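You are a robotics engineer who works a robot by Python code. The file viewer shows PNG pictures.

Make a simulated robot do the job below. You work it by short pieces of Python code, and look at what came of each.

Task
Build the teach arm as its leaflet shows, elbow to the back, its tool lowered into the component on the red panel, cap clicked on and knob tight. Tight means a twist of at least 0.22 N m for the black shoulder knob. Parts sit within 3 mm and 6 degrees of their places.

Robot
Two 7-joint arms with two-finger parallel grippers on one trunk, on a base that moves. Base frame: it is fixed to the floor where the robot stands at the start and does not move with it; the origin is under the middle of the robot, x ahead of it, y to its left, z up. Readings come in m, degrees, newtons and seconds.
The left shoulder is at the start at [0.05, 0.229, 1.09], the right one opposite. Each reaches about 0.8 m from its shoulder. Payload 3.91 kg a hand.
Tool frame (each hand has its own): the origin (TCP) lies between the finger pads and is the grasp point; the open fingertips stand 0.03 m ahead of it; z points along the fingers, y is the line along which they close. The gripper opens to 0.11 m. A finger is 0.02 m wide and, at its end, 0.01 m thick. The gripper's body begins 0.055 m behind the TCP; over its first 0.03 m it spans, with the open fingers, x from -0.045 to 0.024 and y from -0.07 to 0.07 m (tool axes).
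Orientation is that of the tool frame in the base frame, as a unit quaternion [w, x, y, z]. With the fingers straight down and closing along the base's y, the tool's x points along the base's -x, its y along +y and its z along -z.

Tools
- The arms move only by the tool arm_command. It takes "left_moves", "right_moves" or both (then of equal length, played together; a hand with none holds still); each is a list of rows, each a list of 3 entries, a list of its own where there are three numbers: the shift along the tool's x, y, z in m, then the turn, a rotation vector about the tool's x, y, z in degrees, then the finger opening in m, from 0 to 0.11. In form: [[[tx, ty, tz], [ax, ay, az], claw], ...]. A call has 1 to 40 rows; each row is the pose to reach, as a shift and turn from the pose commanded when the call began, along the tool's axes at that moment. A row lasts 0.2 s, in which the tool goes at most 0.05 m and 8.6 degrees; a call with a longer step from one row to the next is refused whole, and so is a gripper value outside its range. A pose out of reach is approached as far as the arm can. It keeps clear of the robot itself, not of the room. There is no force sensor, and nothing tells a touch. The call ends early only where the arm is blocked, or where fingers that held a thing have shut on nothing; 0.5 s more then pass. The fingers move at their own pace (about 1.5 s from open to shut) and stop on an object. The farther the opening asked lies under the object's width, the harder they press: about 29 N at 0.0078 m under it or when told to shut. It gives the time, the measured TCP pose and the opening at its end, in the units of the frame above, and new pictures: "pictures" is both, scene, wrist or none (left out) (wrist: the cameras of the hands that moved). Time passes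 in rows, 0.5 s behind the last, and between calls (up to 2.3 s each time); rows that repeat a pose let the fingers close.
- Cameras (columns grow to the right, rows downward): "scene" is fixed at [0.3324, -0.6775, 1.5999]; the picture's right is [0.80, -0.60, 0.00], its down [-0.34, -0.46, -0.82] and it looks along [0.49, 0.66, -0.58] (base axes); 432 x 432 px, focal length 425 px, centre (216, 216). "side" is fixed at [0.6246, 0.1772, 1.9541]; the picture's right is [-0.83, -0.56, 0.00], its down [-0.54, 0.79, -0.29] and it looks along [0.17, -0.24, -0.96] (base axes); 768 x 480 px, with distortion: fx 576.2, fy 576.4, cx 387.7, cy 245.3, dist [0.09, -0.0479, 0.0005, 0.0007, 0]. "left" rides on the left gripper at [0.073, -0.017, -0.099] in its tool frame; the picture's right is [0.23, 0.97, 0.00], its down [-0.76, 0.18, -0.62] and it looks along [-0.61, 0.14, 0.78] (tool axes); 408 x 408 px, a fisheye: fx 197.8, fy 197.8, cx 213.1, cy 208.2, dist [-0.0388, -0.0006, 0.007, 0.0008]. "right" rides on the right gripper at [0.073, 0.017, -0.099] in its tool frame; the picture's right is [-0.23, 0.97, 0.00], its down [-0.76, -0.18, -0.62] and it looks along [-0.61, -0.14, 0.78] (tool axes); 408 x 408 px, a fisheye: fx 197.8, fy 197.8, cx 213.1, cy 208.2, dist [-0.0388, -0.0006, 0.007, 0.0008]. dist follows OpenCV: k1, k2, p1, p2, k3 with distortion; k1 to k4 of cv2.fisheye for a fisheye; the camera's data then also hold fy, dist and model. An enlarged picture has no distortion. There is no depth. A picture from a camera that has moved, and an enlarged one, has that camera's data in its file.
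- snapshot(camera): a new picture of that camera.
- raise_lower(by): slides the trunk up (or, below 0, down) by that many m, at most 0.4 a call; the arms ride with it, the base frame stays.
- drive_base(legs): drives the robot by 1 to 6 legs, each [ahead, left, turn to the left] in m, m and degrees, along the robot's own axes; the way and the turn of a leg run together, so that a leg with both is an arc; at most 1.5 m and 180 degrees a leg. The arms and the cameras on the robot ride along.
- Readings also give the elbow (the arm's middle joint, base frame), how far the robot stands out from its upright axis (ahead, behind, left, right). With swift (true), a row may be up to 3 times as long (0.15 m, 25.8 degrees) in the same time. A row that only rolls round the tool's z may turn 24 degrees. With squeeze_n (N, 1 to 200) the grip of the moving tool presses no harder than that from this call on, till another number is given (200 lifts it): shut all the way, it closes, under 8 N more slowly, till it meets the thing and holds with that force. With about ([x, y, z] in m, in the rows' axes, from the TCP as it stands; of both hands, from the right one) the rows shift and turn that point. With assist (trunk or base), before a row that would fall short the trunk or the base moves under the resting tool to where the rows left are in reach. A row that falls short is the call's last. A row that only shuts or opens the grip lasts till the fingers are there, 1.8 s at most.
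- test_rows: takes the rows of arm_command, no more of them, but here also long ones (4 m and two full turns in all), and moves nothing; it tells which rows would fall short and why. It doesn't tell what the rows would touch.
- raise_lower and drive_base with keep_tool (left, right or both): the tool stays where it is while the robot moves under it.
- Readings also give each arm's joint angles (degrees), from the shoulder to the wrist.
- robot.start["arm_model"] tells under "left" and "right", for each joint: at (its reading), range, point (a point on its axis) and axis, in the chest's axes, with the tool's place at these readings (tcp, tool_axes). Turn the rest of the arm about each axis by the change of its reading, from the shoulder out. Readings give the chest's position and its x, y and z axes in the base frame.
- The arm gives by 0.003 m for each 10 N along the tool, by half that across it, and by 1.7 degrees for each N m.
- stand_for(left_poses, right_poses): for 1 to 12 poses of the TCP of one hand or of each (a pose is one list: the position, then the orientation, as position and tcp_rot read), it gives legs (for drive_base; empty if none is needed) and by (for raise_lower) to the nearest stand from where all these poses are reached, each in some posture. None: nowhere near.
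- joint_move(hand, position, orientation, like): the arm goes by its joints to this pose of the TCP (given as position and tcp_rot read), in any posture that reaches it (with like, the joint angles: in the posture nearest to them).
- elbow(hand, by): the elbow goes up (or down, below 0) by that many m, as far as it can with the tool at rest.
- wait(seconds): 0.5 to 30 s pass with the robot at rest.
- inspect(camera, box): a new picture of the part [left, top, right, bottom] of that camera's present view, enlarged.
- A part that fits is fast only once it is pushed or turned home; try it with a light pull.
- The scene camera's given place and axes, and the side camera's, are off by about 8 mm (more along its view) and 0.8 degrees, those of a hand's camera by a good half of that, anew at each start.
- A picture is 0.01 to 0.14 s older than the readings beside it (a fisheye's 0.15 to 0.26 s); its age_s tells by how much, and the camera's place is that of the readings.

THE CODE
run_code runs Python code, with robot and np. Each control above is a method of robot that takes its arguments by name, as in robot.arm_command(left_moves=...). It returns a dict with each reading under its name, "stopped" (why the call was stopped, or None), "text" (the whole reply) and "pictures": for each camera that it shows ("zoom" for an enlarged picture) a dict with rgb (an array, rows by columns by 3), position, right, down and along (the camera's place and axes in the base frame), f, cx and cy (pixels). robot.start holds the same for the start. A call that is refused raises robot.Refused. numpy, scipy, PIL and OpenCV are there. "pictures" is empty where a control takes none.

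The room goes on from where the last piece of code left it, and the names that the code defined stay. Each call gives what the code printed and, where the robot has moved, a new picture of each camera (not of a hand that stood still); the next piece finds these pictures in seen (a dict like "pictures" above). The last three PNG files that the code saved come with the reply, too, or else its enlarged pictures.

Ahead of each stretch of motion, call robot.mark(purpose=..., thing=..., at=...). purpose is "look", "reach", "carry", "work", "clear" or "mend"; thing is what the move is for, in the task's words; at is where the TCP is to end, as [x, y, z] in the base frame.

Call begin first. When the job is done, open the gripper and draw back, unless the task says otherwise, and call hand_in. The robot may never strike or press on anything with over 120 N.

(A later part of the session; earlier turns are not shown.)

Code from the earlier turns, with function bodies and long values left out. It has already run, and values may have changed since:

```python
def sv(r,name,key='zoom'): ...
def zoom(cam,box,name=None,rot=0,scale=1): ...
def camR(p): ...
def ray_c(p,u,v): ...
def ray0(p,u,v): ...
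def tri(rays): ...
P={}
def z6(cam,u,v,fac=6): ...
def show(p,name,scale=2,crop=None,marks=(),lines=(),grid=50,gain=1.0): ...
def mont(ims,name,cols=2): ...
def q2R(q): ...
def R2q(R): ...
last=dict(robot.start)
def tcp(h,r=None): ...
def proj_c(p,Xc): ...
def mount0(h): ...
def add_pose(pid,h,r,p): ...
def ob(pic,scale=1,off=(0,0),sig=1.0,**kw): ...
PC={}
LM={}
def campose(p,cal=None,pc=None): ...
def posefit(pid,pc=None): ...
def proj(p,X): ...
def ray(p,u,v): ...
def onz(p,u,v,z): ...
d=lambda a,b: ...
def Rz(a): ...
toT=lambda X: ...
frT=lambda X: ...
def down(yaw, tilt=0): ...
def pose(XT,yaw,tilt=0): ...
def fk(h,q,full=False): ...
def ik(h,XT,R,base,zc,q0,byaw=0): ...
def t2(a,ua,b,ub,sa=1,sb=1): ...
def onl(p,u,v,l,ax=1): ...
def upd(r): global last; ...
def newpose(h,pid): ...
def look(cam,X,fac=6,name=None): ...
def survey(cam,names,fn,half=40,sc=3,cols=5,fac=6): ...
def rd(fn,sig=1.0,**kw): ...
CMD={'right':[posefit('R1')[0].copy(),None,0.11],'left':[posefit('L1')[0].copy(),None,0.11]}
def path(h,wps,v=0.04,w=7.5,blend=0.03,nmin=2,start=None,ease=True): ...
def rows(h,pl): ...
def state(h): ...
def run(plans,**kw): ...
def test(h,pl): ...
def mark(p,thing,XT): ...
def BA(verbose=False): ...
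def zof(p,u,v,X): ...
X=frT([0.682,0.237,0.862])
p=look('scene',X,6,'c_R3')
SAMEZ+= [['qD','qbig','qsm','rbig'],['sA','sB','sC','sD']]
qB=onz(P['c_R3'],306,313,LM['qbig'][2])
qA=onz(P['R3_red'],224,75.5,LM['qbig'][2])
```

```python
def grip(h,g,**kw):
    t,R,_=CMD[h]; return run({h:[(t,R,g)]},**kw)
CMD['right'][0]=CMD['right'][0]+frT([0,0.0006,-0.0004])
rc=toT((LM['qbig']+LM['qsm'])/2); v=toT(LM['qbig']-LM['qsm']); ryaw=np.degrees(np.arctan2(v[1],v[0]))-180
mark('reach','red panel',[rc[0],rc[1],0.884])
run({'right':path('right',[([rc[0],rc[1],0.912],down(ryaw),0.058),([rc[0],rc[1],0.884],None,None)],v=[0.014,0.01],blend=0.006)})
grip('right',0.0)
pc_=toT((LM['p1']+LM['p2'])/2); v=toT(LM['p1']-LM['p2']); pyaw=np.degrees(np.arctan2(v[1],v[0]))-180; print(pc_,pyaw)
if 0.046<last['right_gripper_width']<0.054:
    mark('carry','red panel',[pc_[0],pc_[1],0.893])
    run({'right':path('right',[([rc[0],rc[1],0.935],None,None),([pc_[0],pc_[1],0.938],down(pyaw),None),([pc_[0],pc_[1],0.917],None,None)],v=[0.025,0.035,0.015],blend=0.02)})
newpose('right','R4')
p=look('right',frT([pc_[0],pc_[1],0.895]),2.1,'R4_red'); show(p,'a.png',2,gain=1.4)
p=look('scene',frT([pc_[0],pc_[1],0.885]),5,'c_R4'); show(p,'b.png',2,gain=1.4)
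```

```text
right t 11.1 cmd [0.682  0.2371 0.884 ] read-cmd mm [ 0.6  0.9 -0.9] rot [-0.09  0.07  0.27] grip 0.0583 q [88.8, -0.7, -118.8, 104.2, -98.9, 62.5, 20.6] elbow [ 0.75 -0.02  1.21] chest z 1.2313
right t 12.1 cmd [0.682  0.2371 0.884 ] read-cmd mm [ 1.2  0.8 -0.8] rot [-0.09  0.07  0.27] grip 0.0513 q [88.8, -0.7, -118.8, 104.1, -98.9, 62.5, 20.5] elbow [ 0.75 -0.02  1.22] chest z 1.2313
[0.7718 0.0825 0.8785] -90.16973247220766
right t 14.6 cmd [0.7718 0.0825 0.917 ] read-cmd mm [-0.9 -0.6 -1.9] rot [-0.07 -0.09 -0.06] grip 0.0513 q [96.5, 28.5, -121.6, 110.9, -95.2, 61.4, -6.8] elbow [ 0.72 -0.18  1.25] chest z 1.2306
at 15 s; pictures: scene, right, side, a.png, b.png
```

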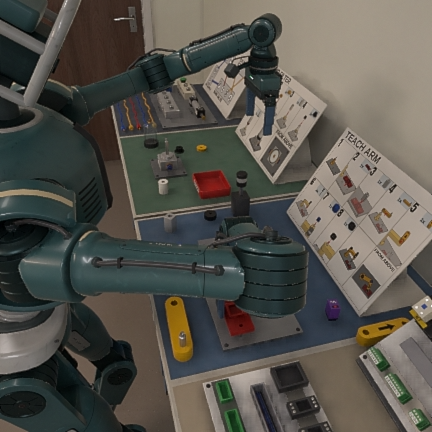

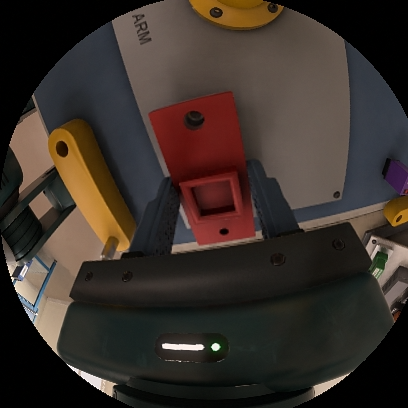

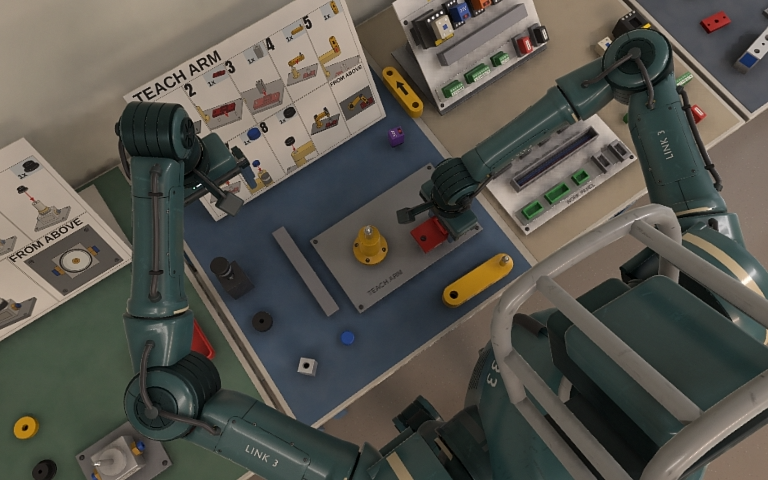

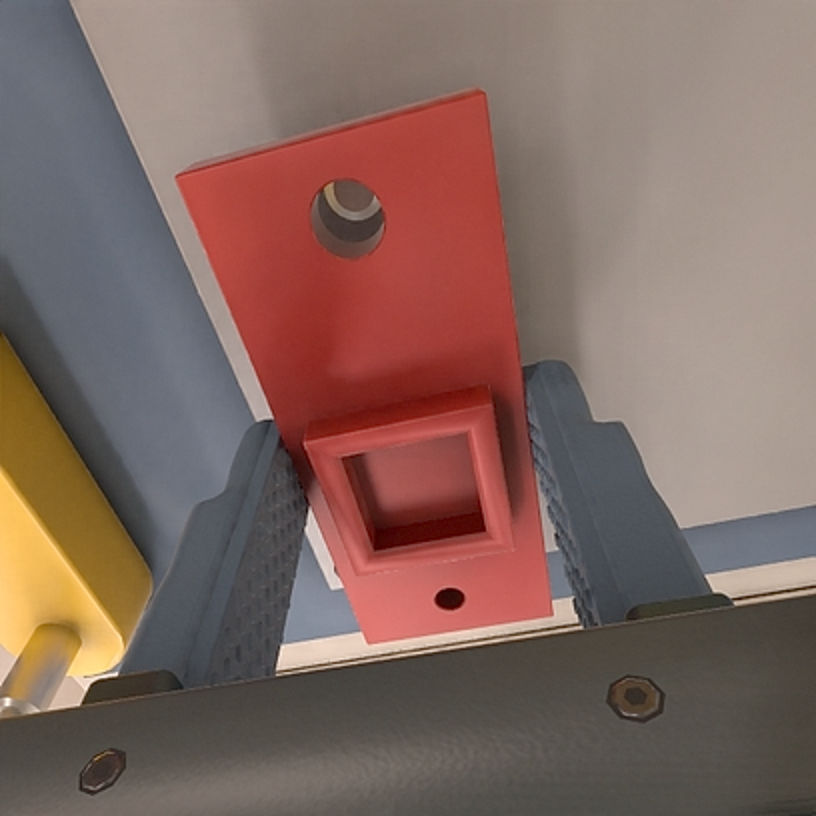

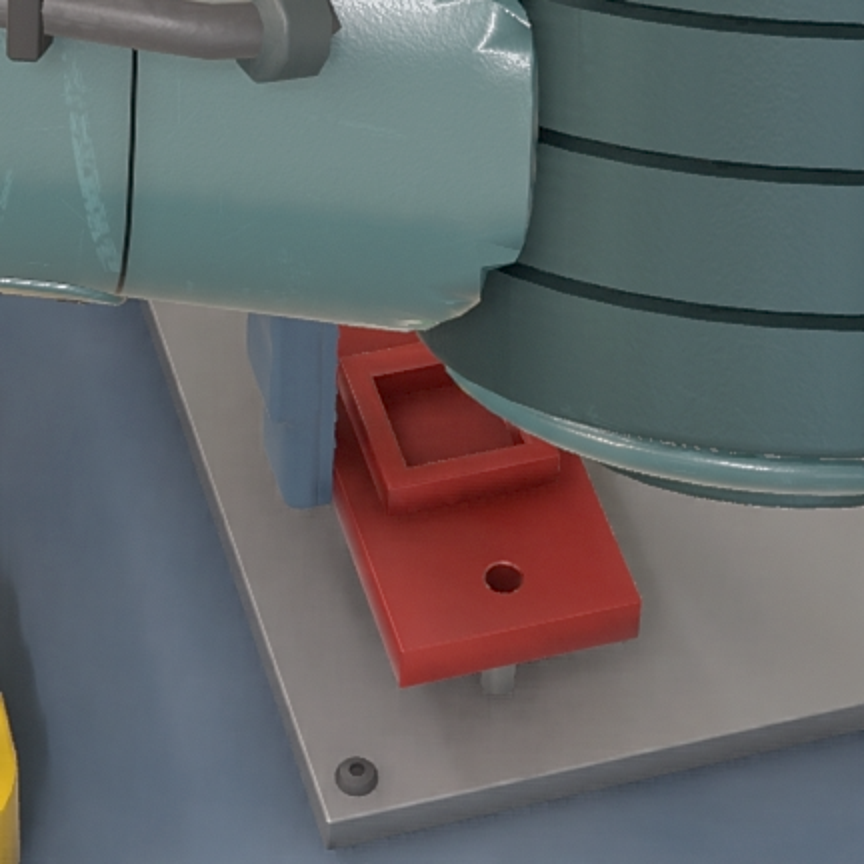

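```python
p=look('side',frT([0.772,0.12,0.895]),6,'s_R4'); show(p,'a.png',3,crop=(234,120,534,360))
survey('right',['sc4','c4','l1h','f3'],'b.png',half=60,sc=2)
```

```text
at 15 s; pictures: a.png, b.png
```

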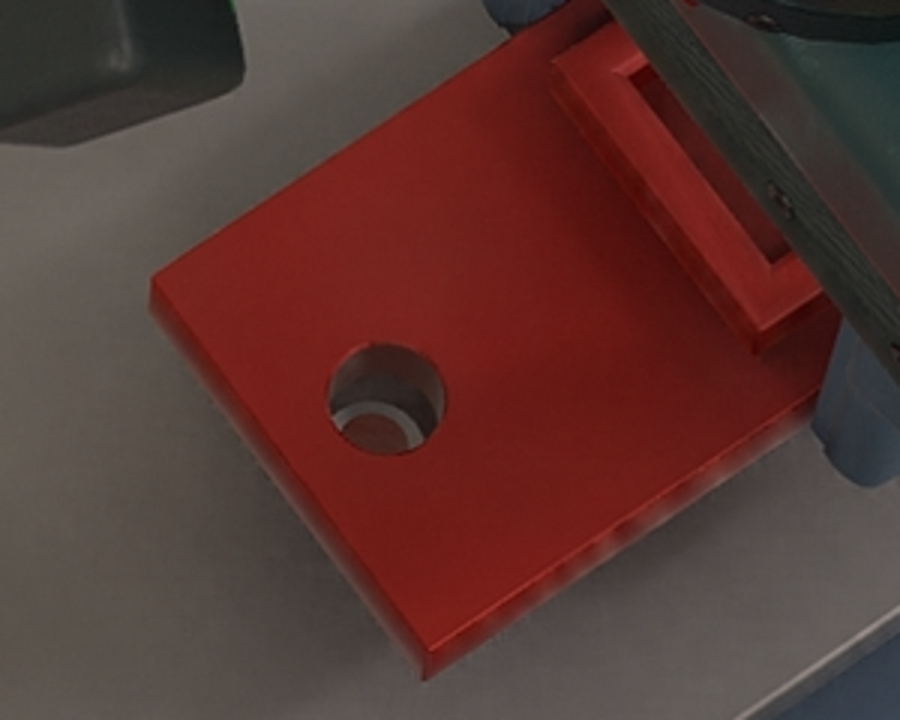

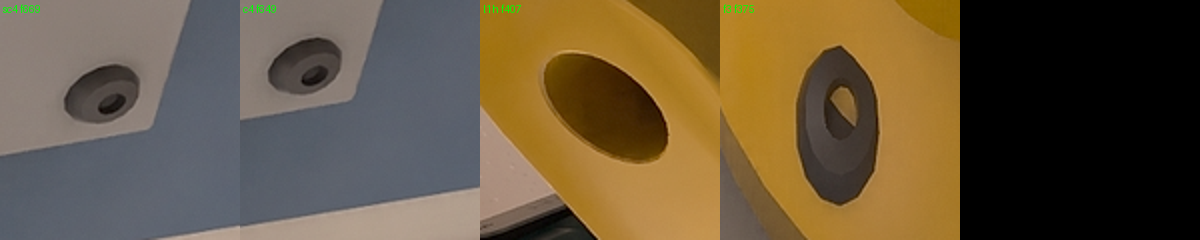

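```python
rd('b.png',sig=1.5,sc4=(112,103),c4=(353,97),l1h=(607,108),f3=(842,112))
ob('R4_red',2,sig=0.7,wbig=(348,219),wsm=(450,599),wA=(486,93),wD=(176,177),wC=(368,644),wB=(552,615),wsD=(342,458),wsC=(374,551),wsA=(468,431))
ob('c_R4',2,wsm=(504,577),wC=(401,655),wB=(641,602),wsD=(372,377),wsC=(408,467))
ob('s_R4',3,(-234*3,-120*3),wbig=(387,399),wA=(152,278),wD=(428,651),wsD=(771,266),wsA=(628,76))
BA()
for k in('wbig','p1','wsm','p2','wA','wB','wC','wD','wsA','wsC'): print(k,toT(LM[k]))
print('pose-cmd',toT(posefit('R4')[0]-CMD['right'][0])*1000,PC['R4'])
```

```text
rms 0.46 bad [('R4_c4', 'c4', [0.3, 3.6])] finger res [-0.5 -0.6  0.9  0.3 -0.3  0.2 -0.5  1.   0.2 -0.5  0.2  0.8  0.3 -1.  -0.5  0.5]
scene [5.2 4.2 0.1] [-0.78  0.31 -0.87] sd [1.5 1.4 1.7]
side [-1.3 -4.5  6.5] [ 0.47 -0.22  0.3 ] sd [2.5 2.1 1.7]
left [ 4.8 -3.8  1.8] [-0.13 -0.15  0.1 ] sd [0.5 0.4 0.5]
right [-1.8 -0.2  3.4] [-0.03  0.22  0.07] sd [0.4 0.4 0.5]
sd p1 [0.4556 0.4651 0.8596]
wbig [0.7717 0.1291 0.895 ]
p1 [0.7722 0.1298 0.8784]
wsm [0.771  0.0346 0.8956]
p2 [0.7719 0.0358 0.8779]
wA [0.7978 0.1413 0.8936]
wB [0.7965 0.0216 0.8951]
wC [0.7448 0.0216 0.8947]
wD [0.7461 0.1419 0.8951]
wsA [0.7846 0.088  0.9031]
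wsC [0.7581 0.0617 0.9031]
pose-cmd [-0.5506 -0.9249 -0.1674] [-0.0001 -0.0004  0.0013 -0.0009 -0.0001 -0.0001]
at 15 s; pictures: none, as the robot has not moved
```

```python
c=toT(CMD['right'][0])+[0.0007,0.0009,0]
mark('carry','red panel',c+[0,0,-0.0255])
run({'right':path('right',[(c+[0,0,-0.003],None,None),(c+[0,0,-0.0255],None,None)],v=[0.003,0.005],blend=0.001)})
newpose('right','R5')
p=look('right',frT([pc_[0],pc_[1],0.871]),2.1,'R5_red'); show(p,'a.png',2,gain=1.4)
p=look('scene',frT([pc_[0],pc_[1]-.02,0.871]),6,'c_R5'); show(p,'b.png',2,gain=1.4)
```

```text
right t 16.6 cmd [0.7725 0.0834 0.8915] read-cmd mm [-0.2 -1.2  2. ] rot [-0.16 -0.03  0.03] grip 0.0513 q [94.9, 27.0, -123.4, 108.9, -96.4, 59.3, -6.9] elbow [ 0.72 -0.17  1.24] chest z 1.2257
at 17 s; pictures: scene, right, side, a.png, b.png
```

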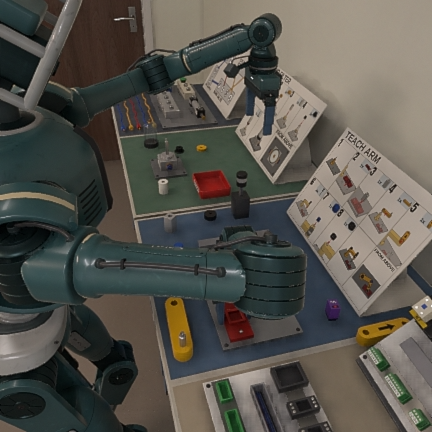

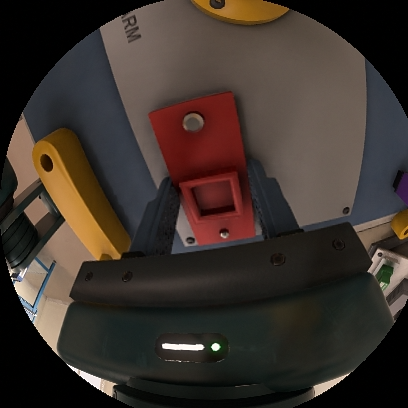

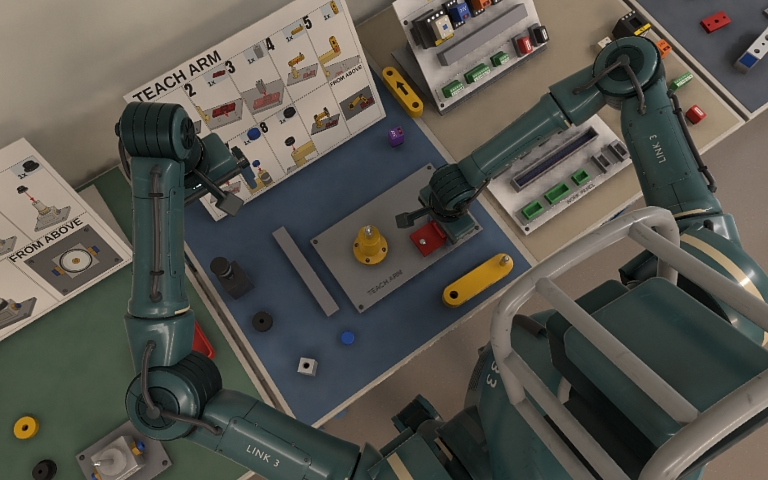

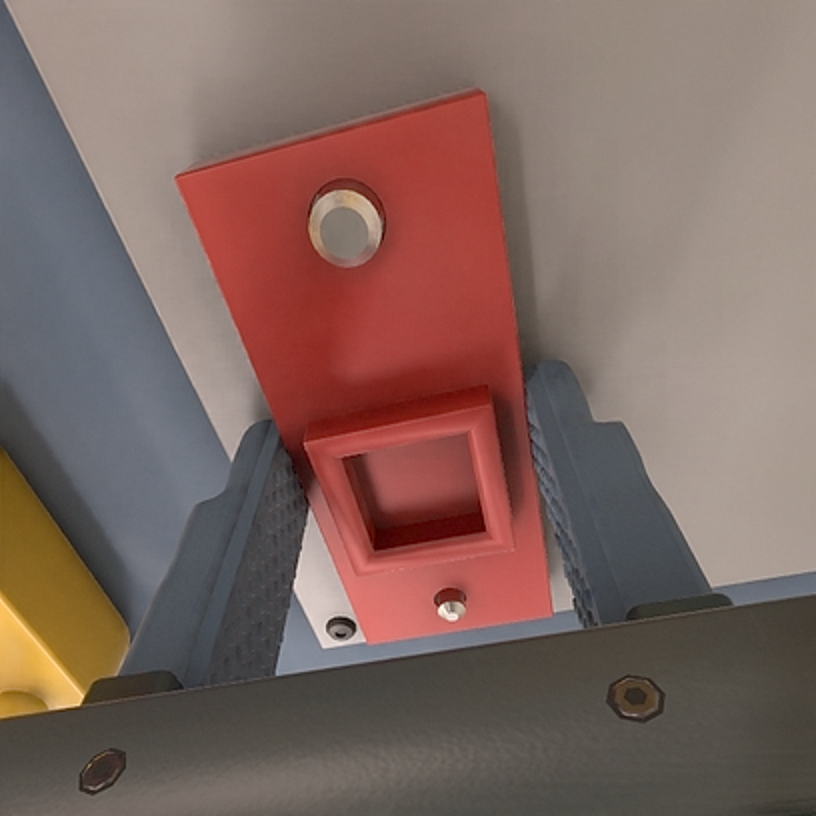

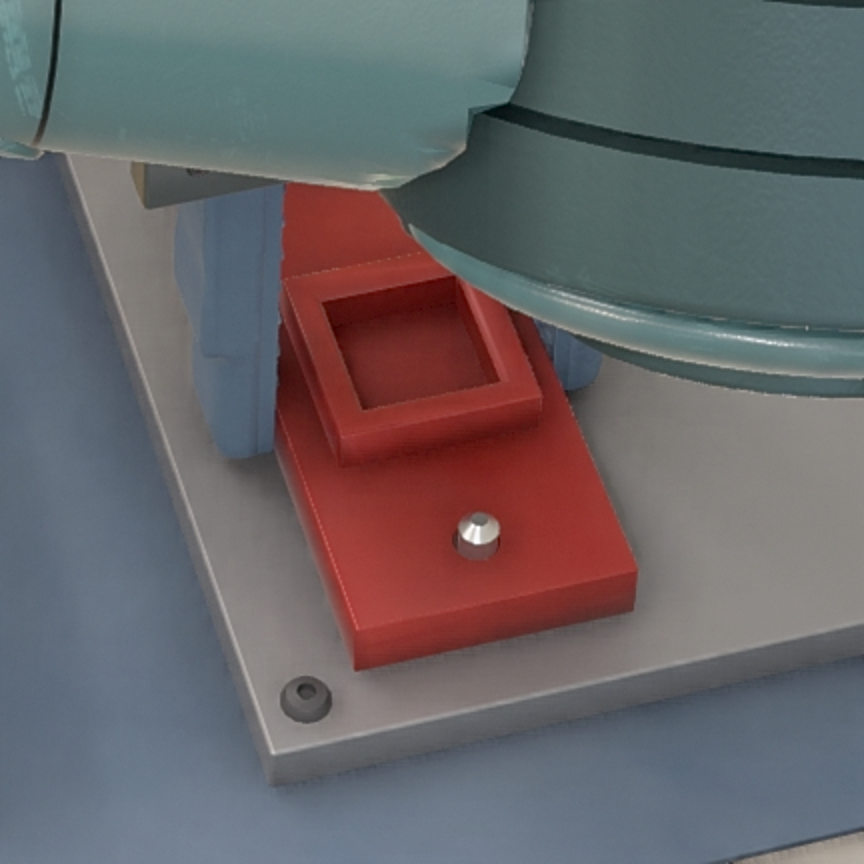

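```python
ob('R5_red',2,sig=0.7,p1=(345,231),p2=(453,610),sc3=(342,631),xC=(367,645),xB=(552,615),xsD=(342,458),xsC=(374,551),xsA=(468,431),xsB=(487,531))
ob('c_R5',2,xC=(357,630),xB=(638,571),xsD=(322,303),xsC=(363,410),xsA=(456,276),xsB=(501,381))
SAMEZ+=[['xsA','xsB','xsC','xsD']]
BA()
for k in('xC','xB','xsA','xsB','xsC','xsD','c3','p1','p2'): print(k,toT(LM[k]))
sock=toT(np.mean([LM[k] for k in('xsA','xsB','xsC','xsD')],0)); print('socket',sock)
cp=toT(LM['comp']); v=toT(LM['kA']-LM['kD']+LM['kB']-LM['kC']); v2=toT(LM['kA']-LM['kB']+LM['kD']-LM['kC']); cyaw=(np.degrees(np.arctan2(v[1],v[0]))+np.degrees(np.arctan2(v2[1],v2[0]))-90)/2; print(cp,cyaw)
if abs(LM['xC'][2]-LM['c3'][2]-0.011)<0.0012:
    c=toT(CMD['right'][0])
    mark('clear','red panel',[0.66,-0.13,0.99]); grip('right',0.066)
    pr=path('right',[(c+[0,0,0.09],None,None),([0.66,-0.13,0.99],down(-92),0.06)],v=[0.03,0.035])
    CMD['left'][:2]=[a.copy() for a in posefit('L1')]; state('left')
    pl=path('left',[([cp[0]+.01,cp[1],1.02],down(cyaw),0.06),([cp[0],cp[1],0.945],None,0.055)],v=[0.04,0.025])
    mark('reach','component',[cp[0],cp[1],0.907])
    run({'right':pr,'left':pl})
    newpose('left','L2')
    p=look('left',LM['comp'],3,'L2_comp'); show(p,'a.png',2,marks=proj(p,[LM[k] for k in('kA','kB','kC','kD','comp')]))
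    survey('left',['sc1','knob','hA','hB0','sc2','stud'],'b.png',half=60,sc=2)
    p=look('scene',LM['comp'],6,'c_L2'); show(p,'c.png',1.5,marks=proj(p,[LM[k] for k in('kA','kB','kC','kD','comp')]))
```

```text
rms 0.46 bad [('R4_c4', 'c4', [0.3, 3.5])] finger res [-0.5 -0.6  0.9  0.3 -0.3  0.1 -0.5  1.   0.2 -0.5  0.2  0.8  0.4 -1.  -0.5  0.5]
scene [ 5.2  3.9 -0.1] [-0.77  0.31 -0.87] sd [1.5 1.4 1.7]
side [-1.7 -4.7  6.5] [ 0.47 -0.25  0.29] sd [2.5 2.1 1.7]
left [ 4.8 -3.8  1.8] [-0.13 -0.13  0.11] sd [0.5 0.4 0.5]
right [-1.8 -0.2  3.4] [-0.03  0.22  0.07] sd [0.4 0.4 0.5]
sd p1 [0.3994 0.41   0.7973]
xC [0.7456 0.023  0.8722]
xB [0.7973 0.0228 0.8717]
xsA [0.7851 0.0889 0.8798]
xsB [0.7849 0.0629 0.8798]
xsC [0.7588 0.0629 0.8798]
xsD [0.759  0.0887 0.8798]
c3 [0.7275 0.0114 0.8594]
p1 [0.7722 0.1298 0.8782]
p2 [0.7722 0.036  0.8771]
socket [0.7719 0.0758 0.8798]
[0.6974 0.4457 0.9015] -44.27989095831798
at 17 s; pictures: none, as the robot has not moved
```

```python
print(zof(P['c_R5'],357/2,670/2,LM['xC']),zof(P['c_R5'],635/2,610/2,LM['xB']),'plate corner',zof(P['c_R5'],270/2,753/2,LM['c3']),zof(P['c_R5'],272/2,786/2,LM['c3']), 'screw',LM['sc3'][2])
print(toT(posefit('R5')[0]),toT(posefit('R4')[0]),toT(CMD['right'][0]))
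show(P['c_R5'],'a.png',5,crop=(120,240,330,400),gain=1.6)
```

```text
0.8612713008401176 0.8611075764076375 plate corner 0.85935549943513 0.8502230275054766 screw 0.8622117957724272
[0.7719 0.0826 0.8935] [0.7713 0.0816 0.9166] [0.7725 0.0834 0.8915]
at 17 s; pictures: a.png
```

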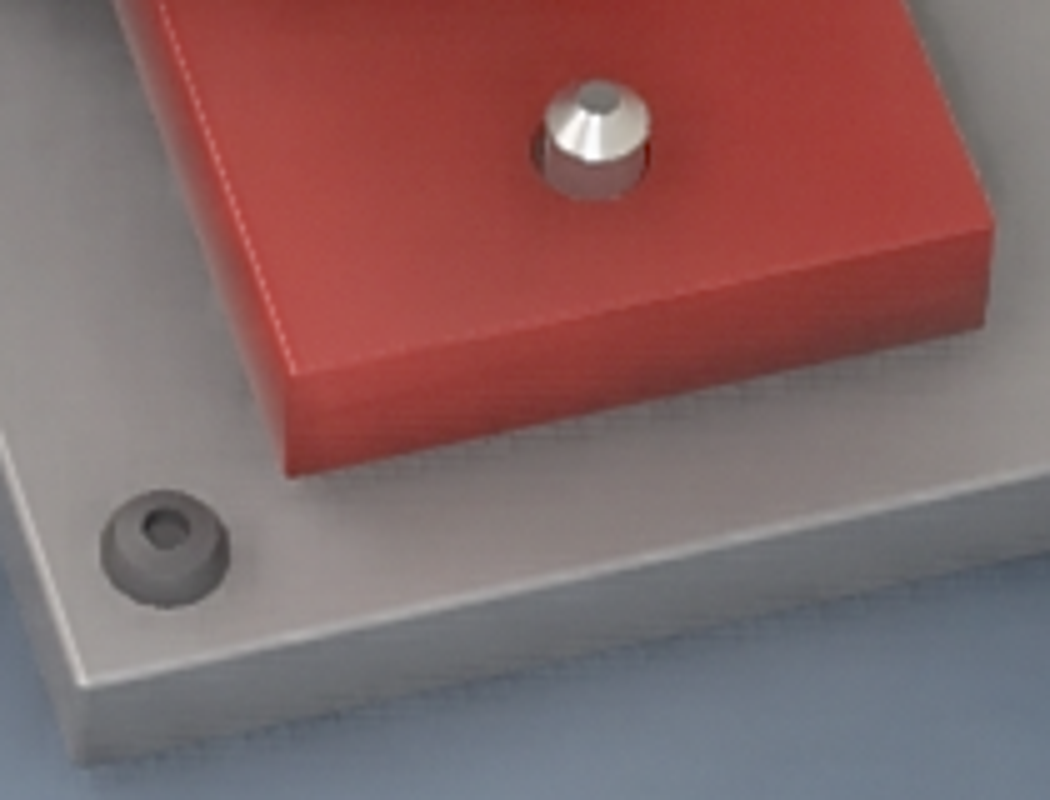

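```python
c=toT(CMD['right'][0])
mark('work','red panel',c+[0,0,-0.003])
run({'right':path('right',[(c+[0,0,-0.003],None,None)],v=0.002,ease=False)})
newpose('right','R6')
p=look('right',frT([pc_[0],pc_[1],0.871]),2.1,'R6_red'); show(p,'a.png',2,gain=1.4)
p=look('scene',frT([pc_[0],pc_[1]-.02,0.871]),6,'c_R6'); show(p,'b.png',5,crop=(120,240,330,400),gain=1.6); print(p['cx'],p['cy'],P['c_R5']['cx'],P['c_R5']['cy'],toT(posefit('R6')[0]))
```

```text
right t 17.2 cmd [0.7725 0.0834 0.8885] read-cmd mm [-0.2 -1.2  5. ] rot [-0.09  0.07  0.03] grip 0.0513 q [94.8, 26.9, -123.4, 108.7, -96.3, 59.3, -7.1] elbow [ 0.72 -0.17  1.24] chest z 1.2252
90.0 -426.0 90.0 -426.0 [0.772  0.0829 0.8931]
at 17 s; pictures: scene, side, a.png, b.png
```

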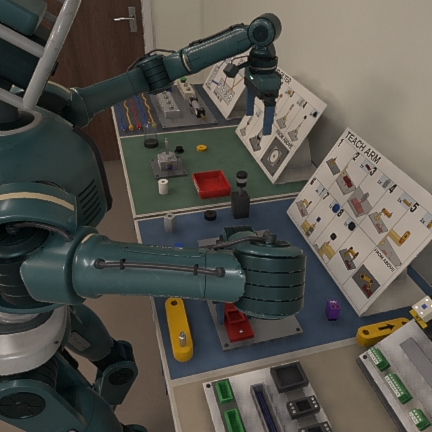

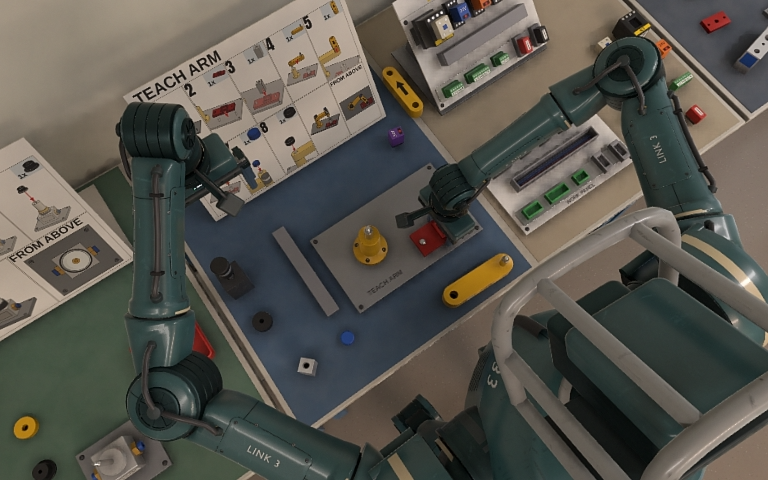

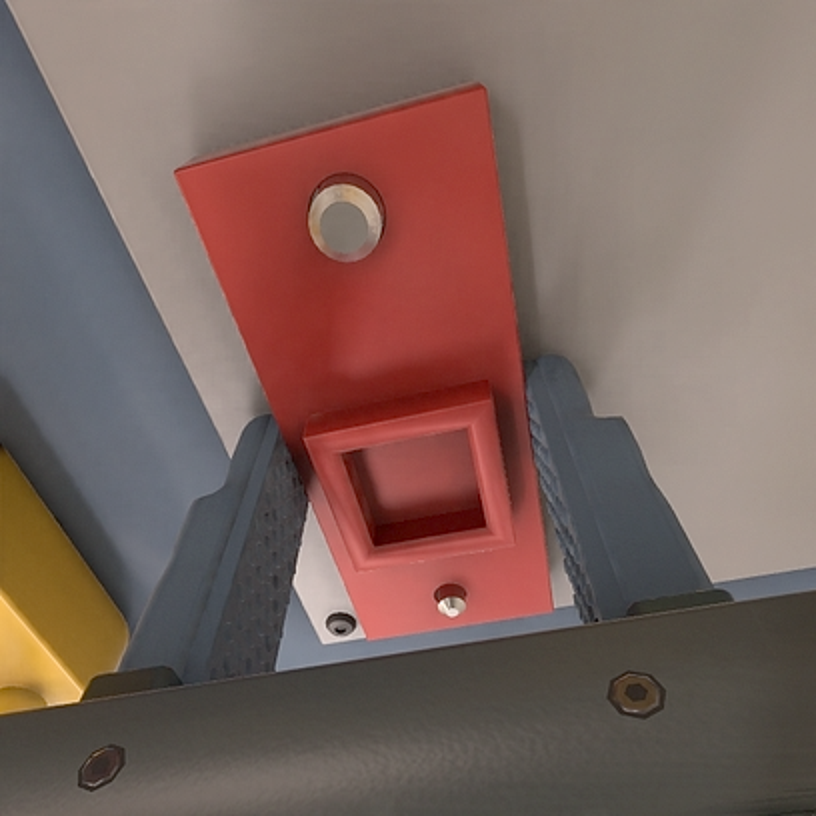

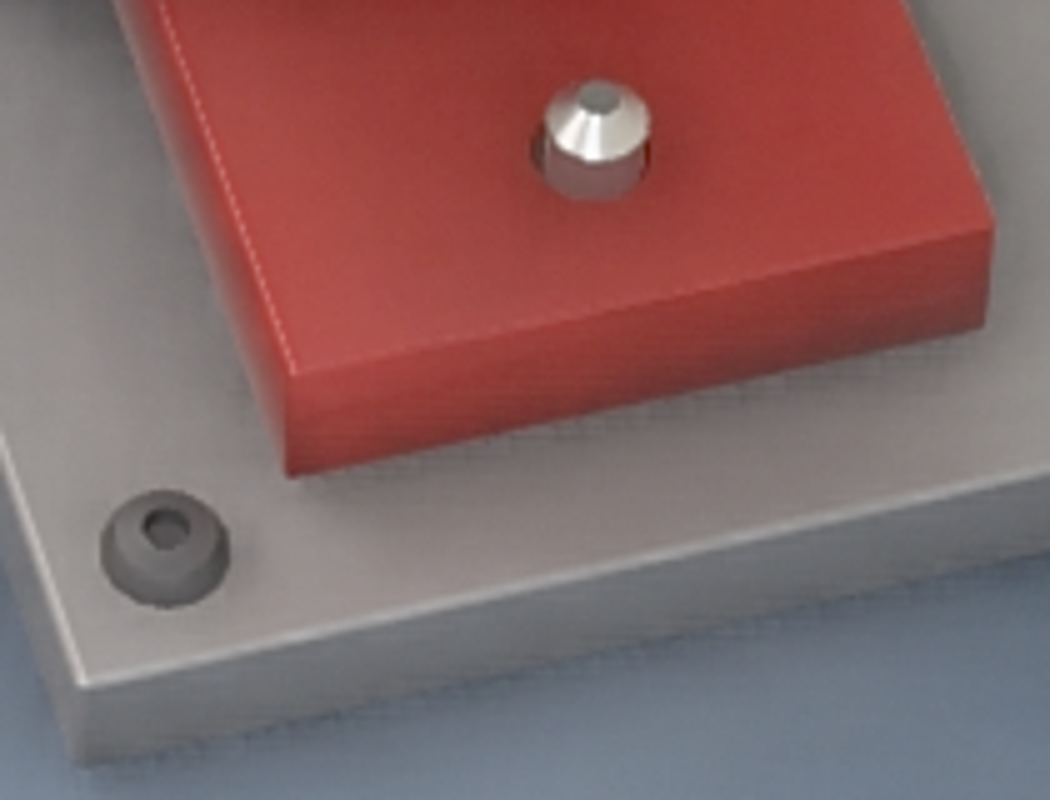

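```python
c=toT(CMD['right'][0]); Rr=CMD['right'][1]
mark('clear','red panel',[0.66,-0.13,0.99])
pre=[(frT(c+[0,0,0.0045]),Rr,0.0),(frT(c+[0,0,0.005]),Rr,0.066),(frT(c+[0,0,0.005]),Rr,0.066)]
run({'right':pre})
assert last['right_gripper_width']>0.056
pr=path('right',[(c+[0,0,0.095],None,None),([0.66,-0.13,0.99],down(-92),0.06)],v=[0.03,0.035])
CMD['left'][:2]=[a.copy() for a in posefit('L1')]; state('left')
pl=path('left',[([cp[0]+.01,cp[1],1.02],down(cyaw),0.06),([cp[0],cp[1],0.945],None,0.055)],v=[0.04,0.025])
mark('reach','component',[cp[0],cp[1],0.907])
run({'right':pr,'left':pl})
newpose('left','L2')
p=look('left',LM['comp'],3,'L2_comp'); show(p,'a.png',2,marks=proj(p,[LM[k] for k in('kA','kB','kC','kD','comp')]))
survey('left',['sc1','cap','c1','f2','l1h'],'b.png',half=60,sc=2)
p=look('scene',LM['comp'],6,'c_L2'); show(p,'c.png',1.5,marks=proj(p,[LM[k] for k in('kA','kB','kC','kD','comp')]))
```

```text
right t 18.0 cmd [0.7725 0.0834 0.8935] read-cmd mm [ 0.1 -0.3 -0.3] rot [-0.16 -0.03  0.03] grip 0.0663 q [94.7, 27.0, -123.4, 108.8, -96.5, 59.3, -6.9] elbow [ 0.73 -0.17  1.24] chest z 1.2255
left t 18.0 cmd [0.9247 0.4137 1.1953] read-cmd mm [ 0.1  1.  -0.8] rot [ 0.02  0.03 -0.07] grip 0.1101 q [95.0, 32.4, -67.1, 71.3, 85.6, -115.5, 38.8] elbow [0.7  0.56 1.25] chest z 1.2255
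right t 20.9 cmd [ 0.66 -0.13  0.99] read-cmd mm [ 0.1 -1.2 -0.1] rot [-0.07 -0.09  0.12] grip 0.0603 q [113.6, 88.8, -125.5, 140.8, -99.2, 82.1, -34.8] elbow [ 0.46 -0.36  1.23] chest z 1.2251
left t 20.9 cmd [0.6974 0.4457 0.945 ] read-cmd mm [ 0.7  1.  -0.5] rot [ 0.2  -0.16  0.15] grip 0.0565 q [74.5, 70.4, -93.6, 132.3, 73.6, -80.3, 18.6] elbow [0.54 0.7  1.19] chest z 1.2251
at 21 s; pictures: scene, right, left, side, a.png, b.png, c.png
```

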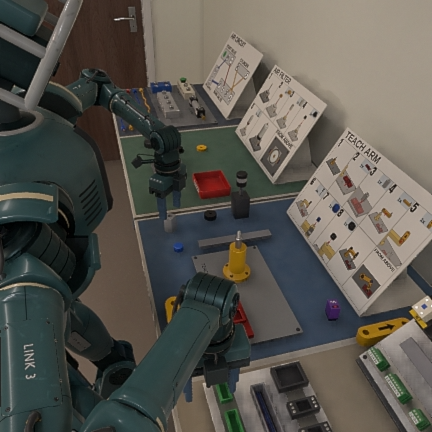

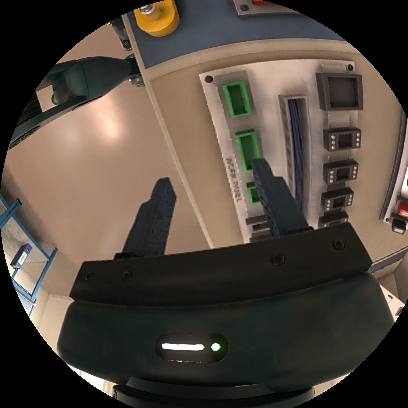

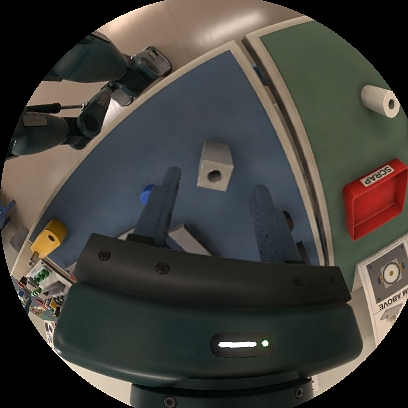

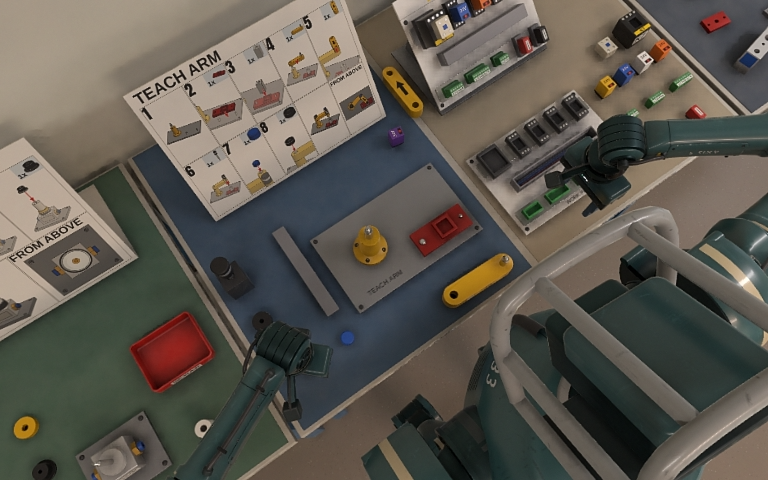

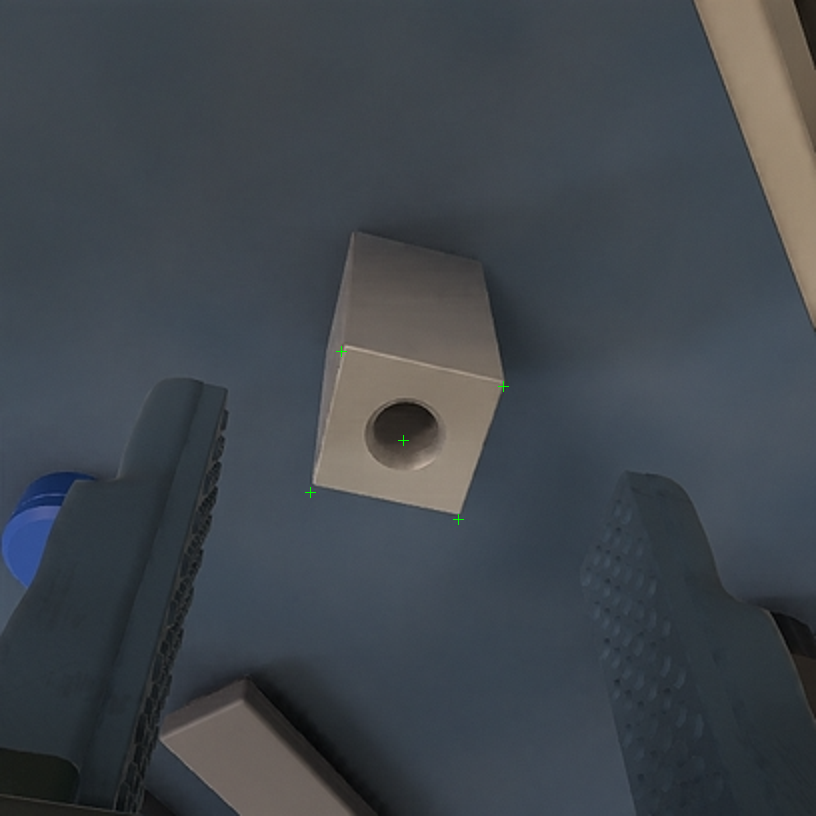

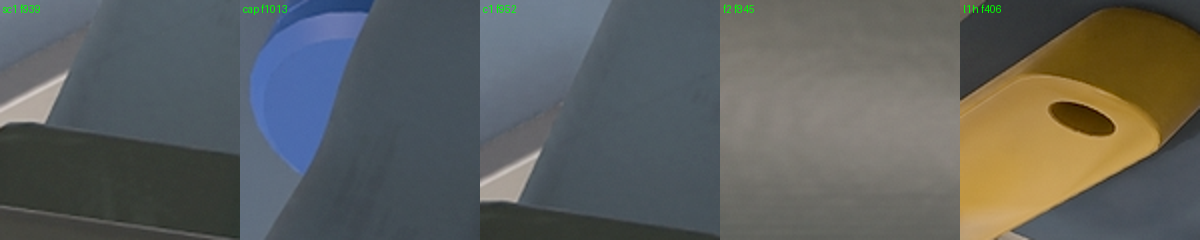

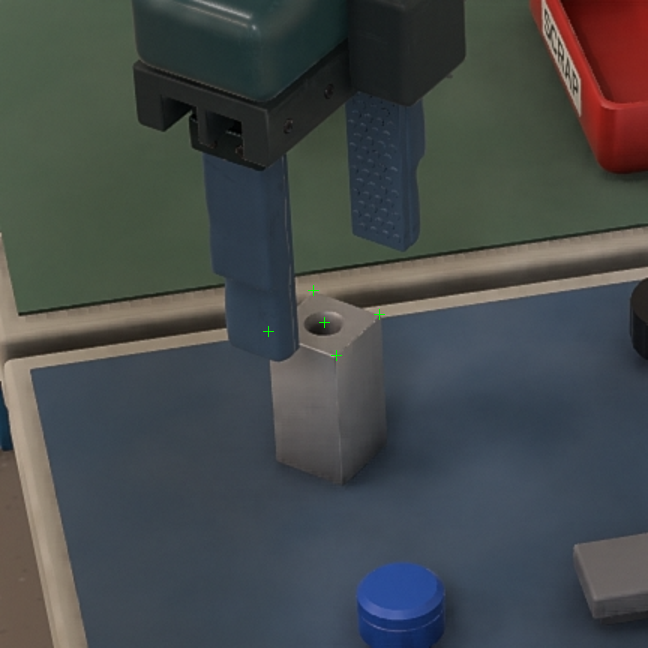

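```python
ob('L2_comp',2,sig=0.8,kC=(344,346),kD=(504,381),kA=(459,514),kB=(312,485),comp=(406,434.5)); rd('b.png',sig=1.5,l1h=(1082,119))
p=look('side',frT(sock),6,'s_sock'); show(p,'c.png',3,crop=(204,90,564,390),marks=proj(p,[LM[k] for k in('xsA','xsB','xsC','xsD','p1','p2')]),gain=1.4)
BA(); cp=toT(LM['comp']); e=posefit('L2')[0]-CMD['left'][0]; print(cp,'pose-cmd',toT(e)*1000); CMD['left'][0]=CMD['left'][0]+e
mark('reach','component',[cp[0],cp[1],0.907])
run({'left':path('left',[([cp[0],cp[1],0.907],None,0.042)],v=0.014)})
grip('left',0.0)
assert 0.021<last['left_gripper_width']<0.028
mark('carry','component',[sock[0],sock[1],0.928])
run({'left':path('left',[([cp[0],cp[1],0.96],None,None),([0.735,0.22,0.965],down(-12),None),([sock[0],sock[1],0.965],down(0),None),([sock[0],sock[1],0.941],None,None)],v=[0.025,0.04,0.035,0.012],blend=0.02)})
newpose('left','L3')
p=look('left',frT(sock+[0,0,0.02]),2.3,'L3_c'); show(p,'a.png',2.5,marks=proj(p,[LM[k] for k in('xsA','xsB','xsC','xsD','p1','p2','sc3')]),gain=1.3)
p=look('scene',frT(sock+[0,0,0.02]),6,'c_L3'); show(p,'b.png',2,gain=1.3)
```

```text
rms 0.46 bad [('R4_c4', 'c4', [0.4, 3.5])] finger res [-0.6 -0.5  0.9  0.3 -0.2  0.3 -0.4  1.2  0.3 -0.6  0.3  0.7  0.3 -1.2 -0.6  0.3]
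scene [5.1 3.7 0.3] [-0.79  0.3  -0.89] sd [1.5 1.3 1.6]
side [-2.  -4.5  6.9] [ 0.46 -0.25  0.27] sd [2.4 2.1 1.5]
left [ 4.8 -3.9  1.7] [-0.13 -0.11  0.14] sd [0.5 0.4 0.5]
right [-1.8 -0.3  3.5] [-0.02  0.22  0.04] sd [0.4 0.3 0.5]
sd p1 [0.3786 0.4026 0.742 ]
[0.6972 0.446  0.9009] pose-cmd [ 0.8764  0.8851 -0.0408]
left t 22.2 cmd [0.6972 0.446  0.907 ] read-cmd mm [ 0.1  0.7 -1. ] rot [-0.14 -0.09  0.08] grip 0.0418 q [71.9, 68.6, -98.7, 129.2, 68.3, -74.8, 19.1] elbow [0.55 0.7  1.18] chest z 1.2251
left t 23.0 cmd [0.6972 0.446  0.907 ] read-cmd mm [ 0.1  0.6 -0.9] rot [-0.14 -0.09  0.08] grip 0.0251 q [72.0, 68.7, -98.7, 129.2, 68.2, -74.8, 19.1] elbow [0.55 0.7  1.18] chest z 1.2251
left t 26.6 cmd [0.7719 0.0758 0.941 ] read-cmd mm [-1.6 -0.5 -0.6] rot [-0.11 -0.02 -0.07] grip 0.0251 q [74.4, -4.4, -90.3, 81.6, 74.4, -88.7, 85.3] elbow [0.73 0.37 1.14] chest z 1.2256
at 27 s; pictures: scene, left, side, c.png, a.png, b.png
```

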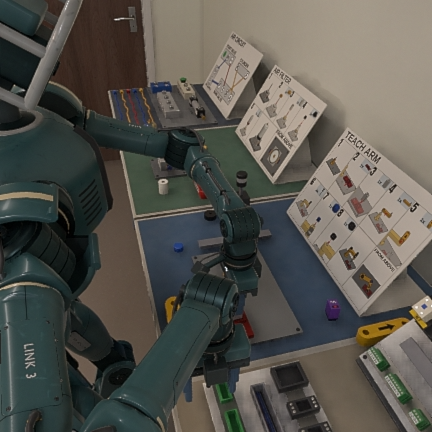

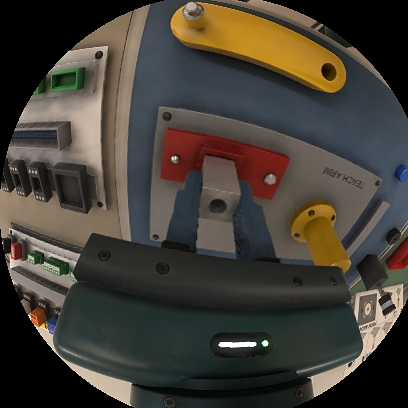

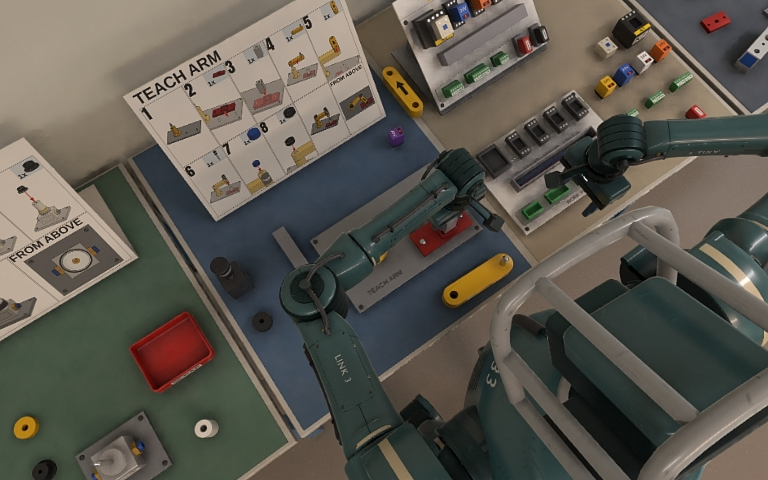

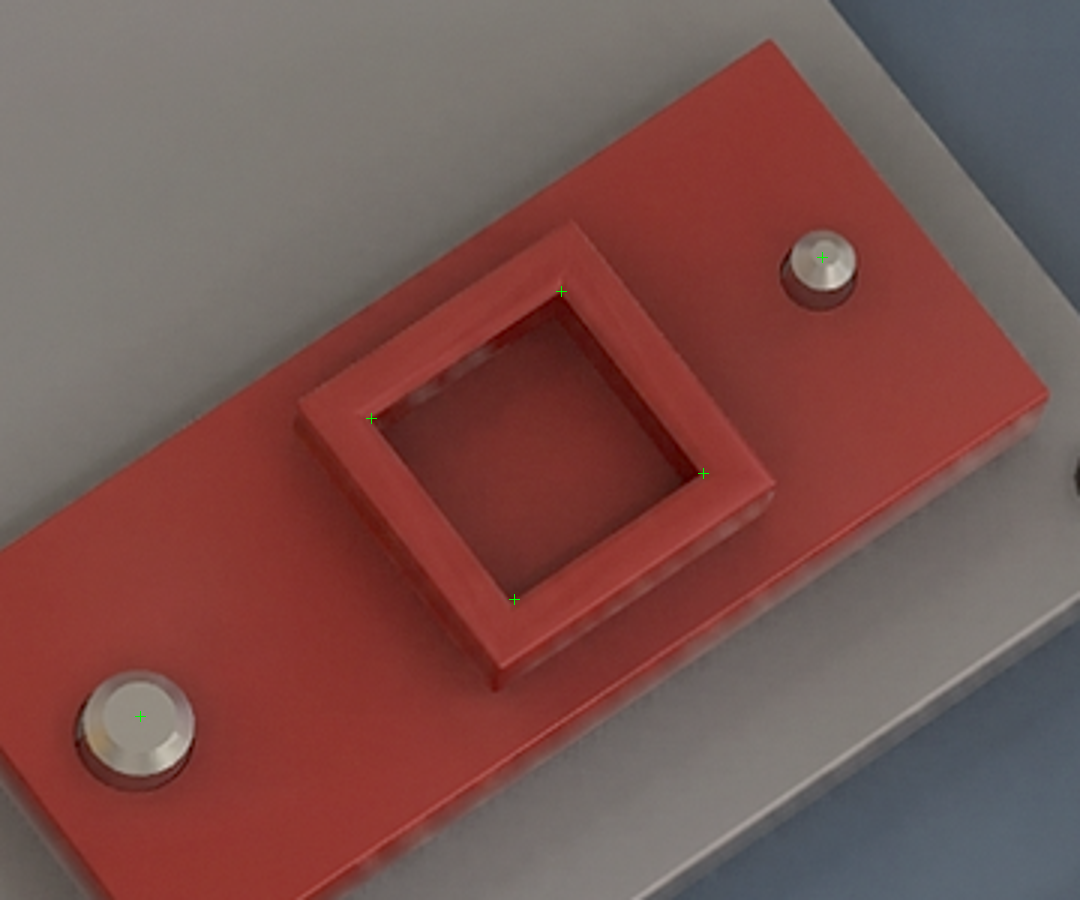

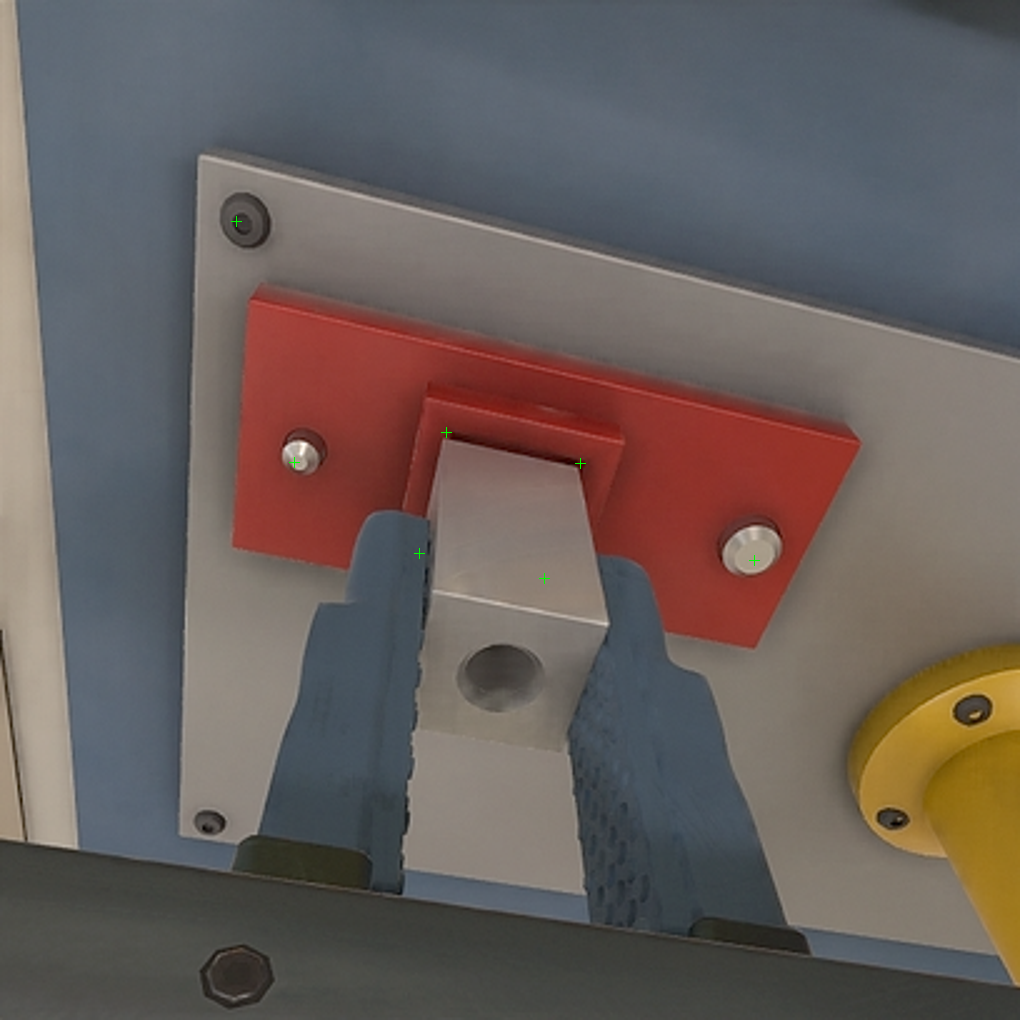

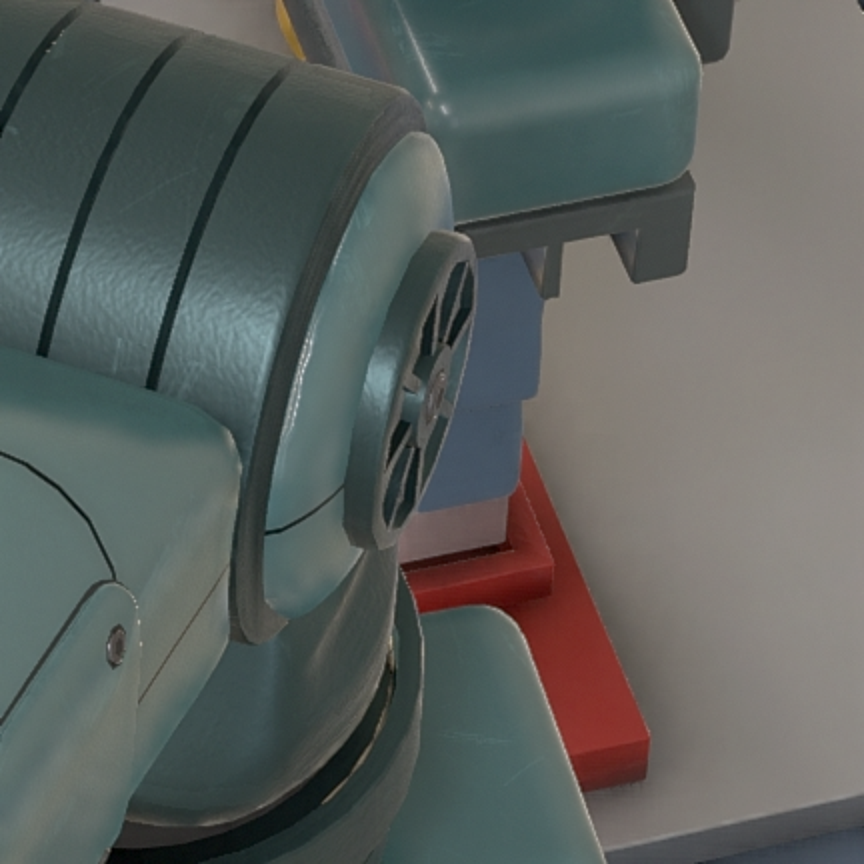

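```python
ob('s_sock',3,(-204*3,-90*3),xsA=(372,420),xsB=(562,294),xsC=(703,474),xsD=(514,600),p1=(141,716),p2=(824,251),xB=(771,39),xC=(1049,393))
ob('L3_c',2.5,sig=0.6,sc3=(242,224),c3=(200,156),p2=(298,457),p1=(751,555),sc4=(207,826),f3=(975,712),xC=(250,298),xB=(232,547),xsC=(447,430),xsD=(581,460),mC=(431,590),mD=(609,624),mC0=(443,439),mD0=(577,467),mh=(501,678))
ob('c_L3',2,mB0=(506,543))
survey('left',['sc1','l1h','cap','f2','c1'],'b.png',half=60,sc=2)
p=look('side',frT(sock+[0,0,0.01]),6,'s_L3'); show(p,'c.png',3,crop=(204,90,564,390),gain=1.6)
BA()
for k in('xsA','xsB','xsC','xsD','c3','xC'): print(k,toT(LM[k]))
t,R=posefit('L3'); print('tcp',toT(t),PC['L3'])
zb=t[2]-(0.907-0.0005-0.851)
for u,v in [(443,439),(577,467)]: print(toT(onz(P['L3_c'],u/2.5,v/2.5,zb)))
print(toT(onz(P['c_L3'],253,543/2,zb)))
for u,v in [(431,590),(609,624),(501,678)]: print(toT(onz(P['L3_c'],u/2.5,v/2.5,zb+0.05)))
```

```text
rms 0.5 bad [('c_red', 'rA', [-1.8, -0.8]), ('R4_c4', 'c4', [0.4, 3.2])] finger res [-0.9 -0.4  0.6  0.6  0.1  0.5 -0.1  1.5  0.9 -0.4  0.8  0.7 -0.  -1.4 -0.8  0. ]
scene [ 5.6  3.6 -0.2] [-0.79  0.27 -0.9 ] sd [1.4 1.3 1.6]
side [-3.1 -5.4  6.4] [ 0.46 -0.33  0.25] sd [2.4 2.  1.5]
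left [ 5.  -4.3  1.2] [-0.12 -0.02  0.19] sd [0.4 0.4 0.5]
right [-1.9 -0.3  3.8] [-0.01  0.25  0.01] sd [0.4 0.3 0.5]
sd p1 [0.3402 0.3469 0.6546]
xsA [0.785  0.0891 0.879 ]
xsB [0.7849 0.063  0.879 ]
xsC [0.7588 0.0629 0.879 ]
xsD [0.759  0.0888 0.879 ]
c3 [0.7277 0.0116 0.8586]
xC [0.7459 0.0236 0.8712]
tcp [0.7698 0.0744 0.9416] [-0.0003 -0.0002  0.0015  0.0003  0.0002 -0.0003]
[0.7576 0.0619 0.8861]
[0.7575 0.0868 0.8861]
[0.782  0.0592 0.8861]
[0.7576 0.0617 0.9361]
[0.7576 0.087  0.9361]
[0.7703 0.0746 0.9361]
at 27 s; pictures: b.png, c.png
```

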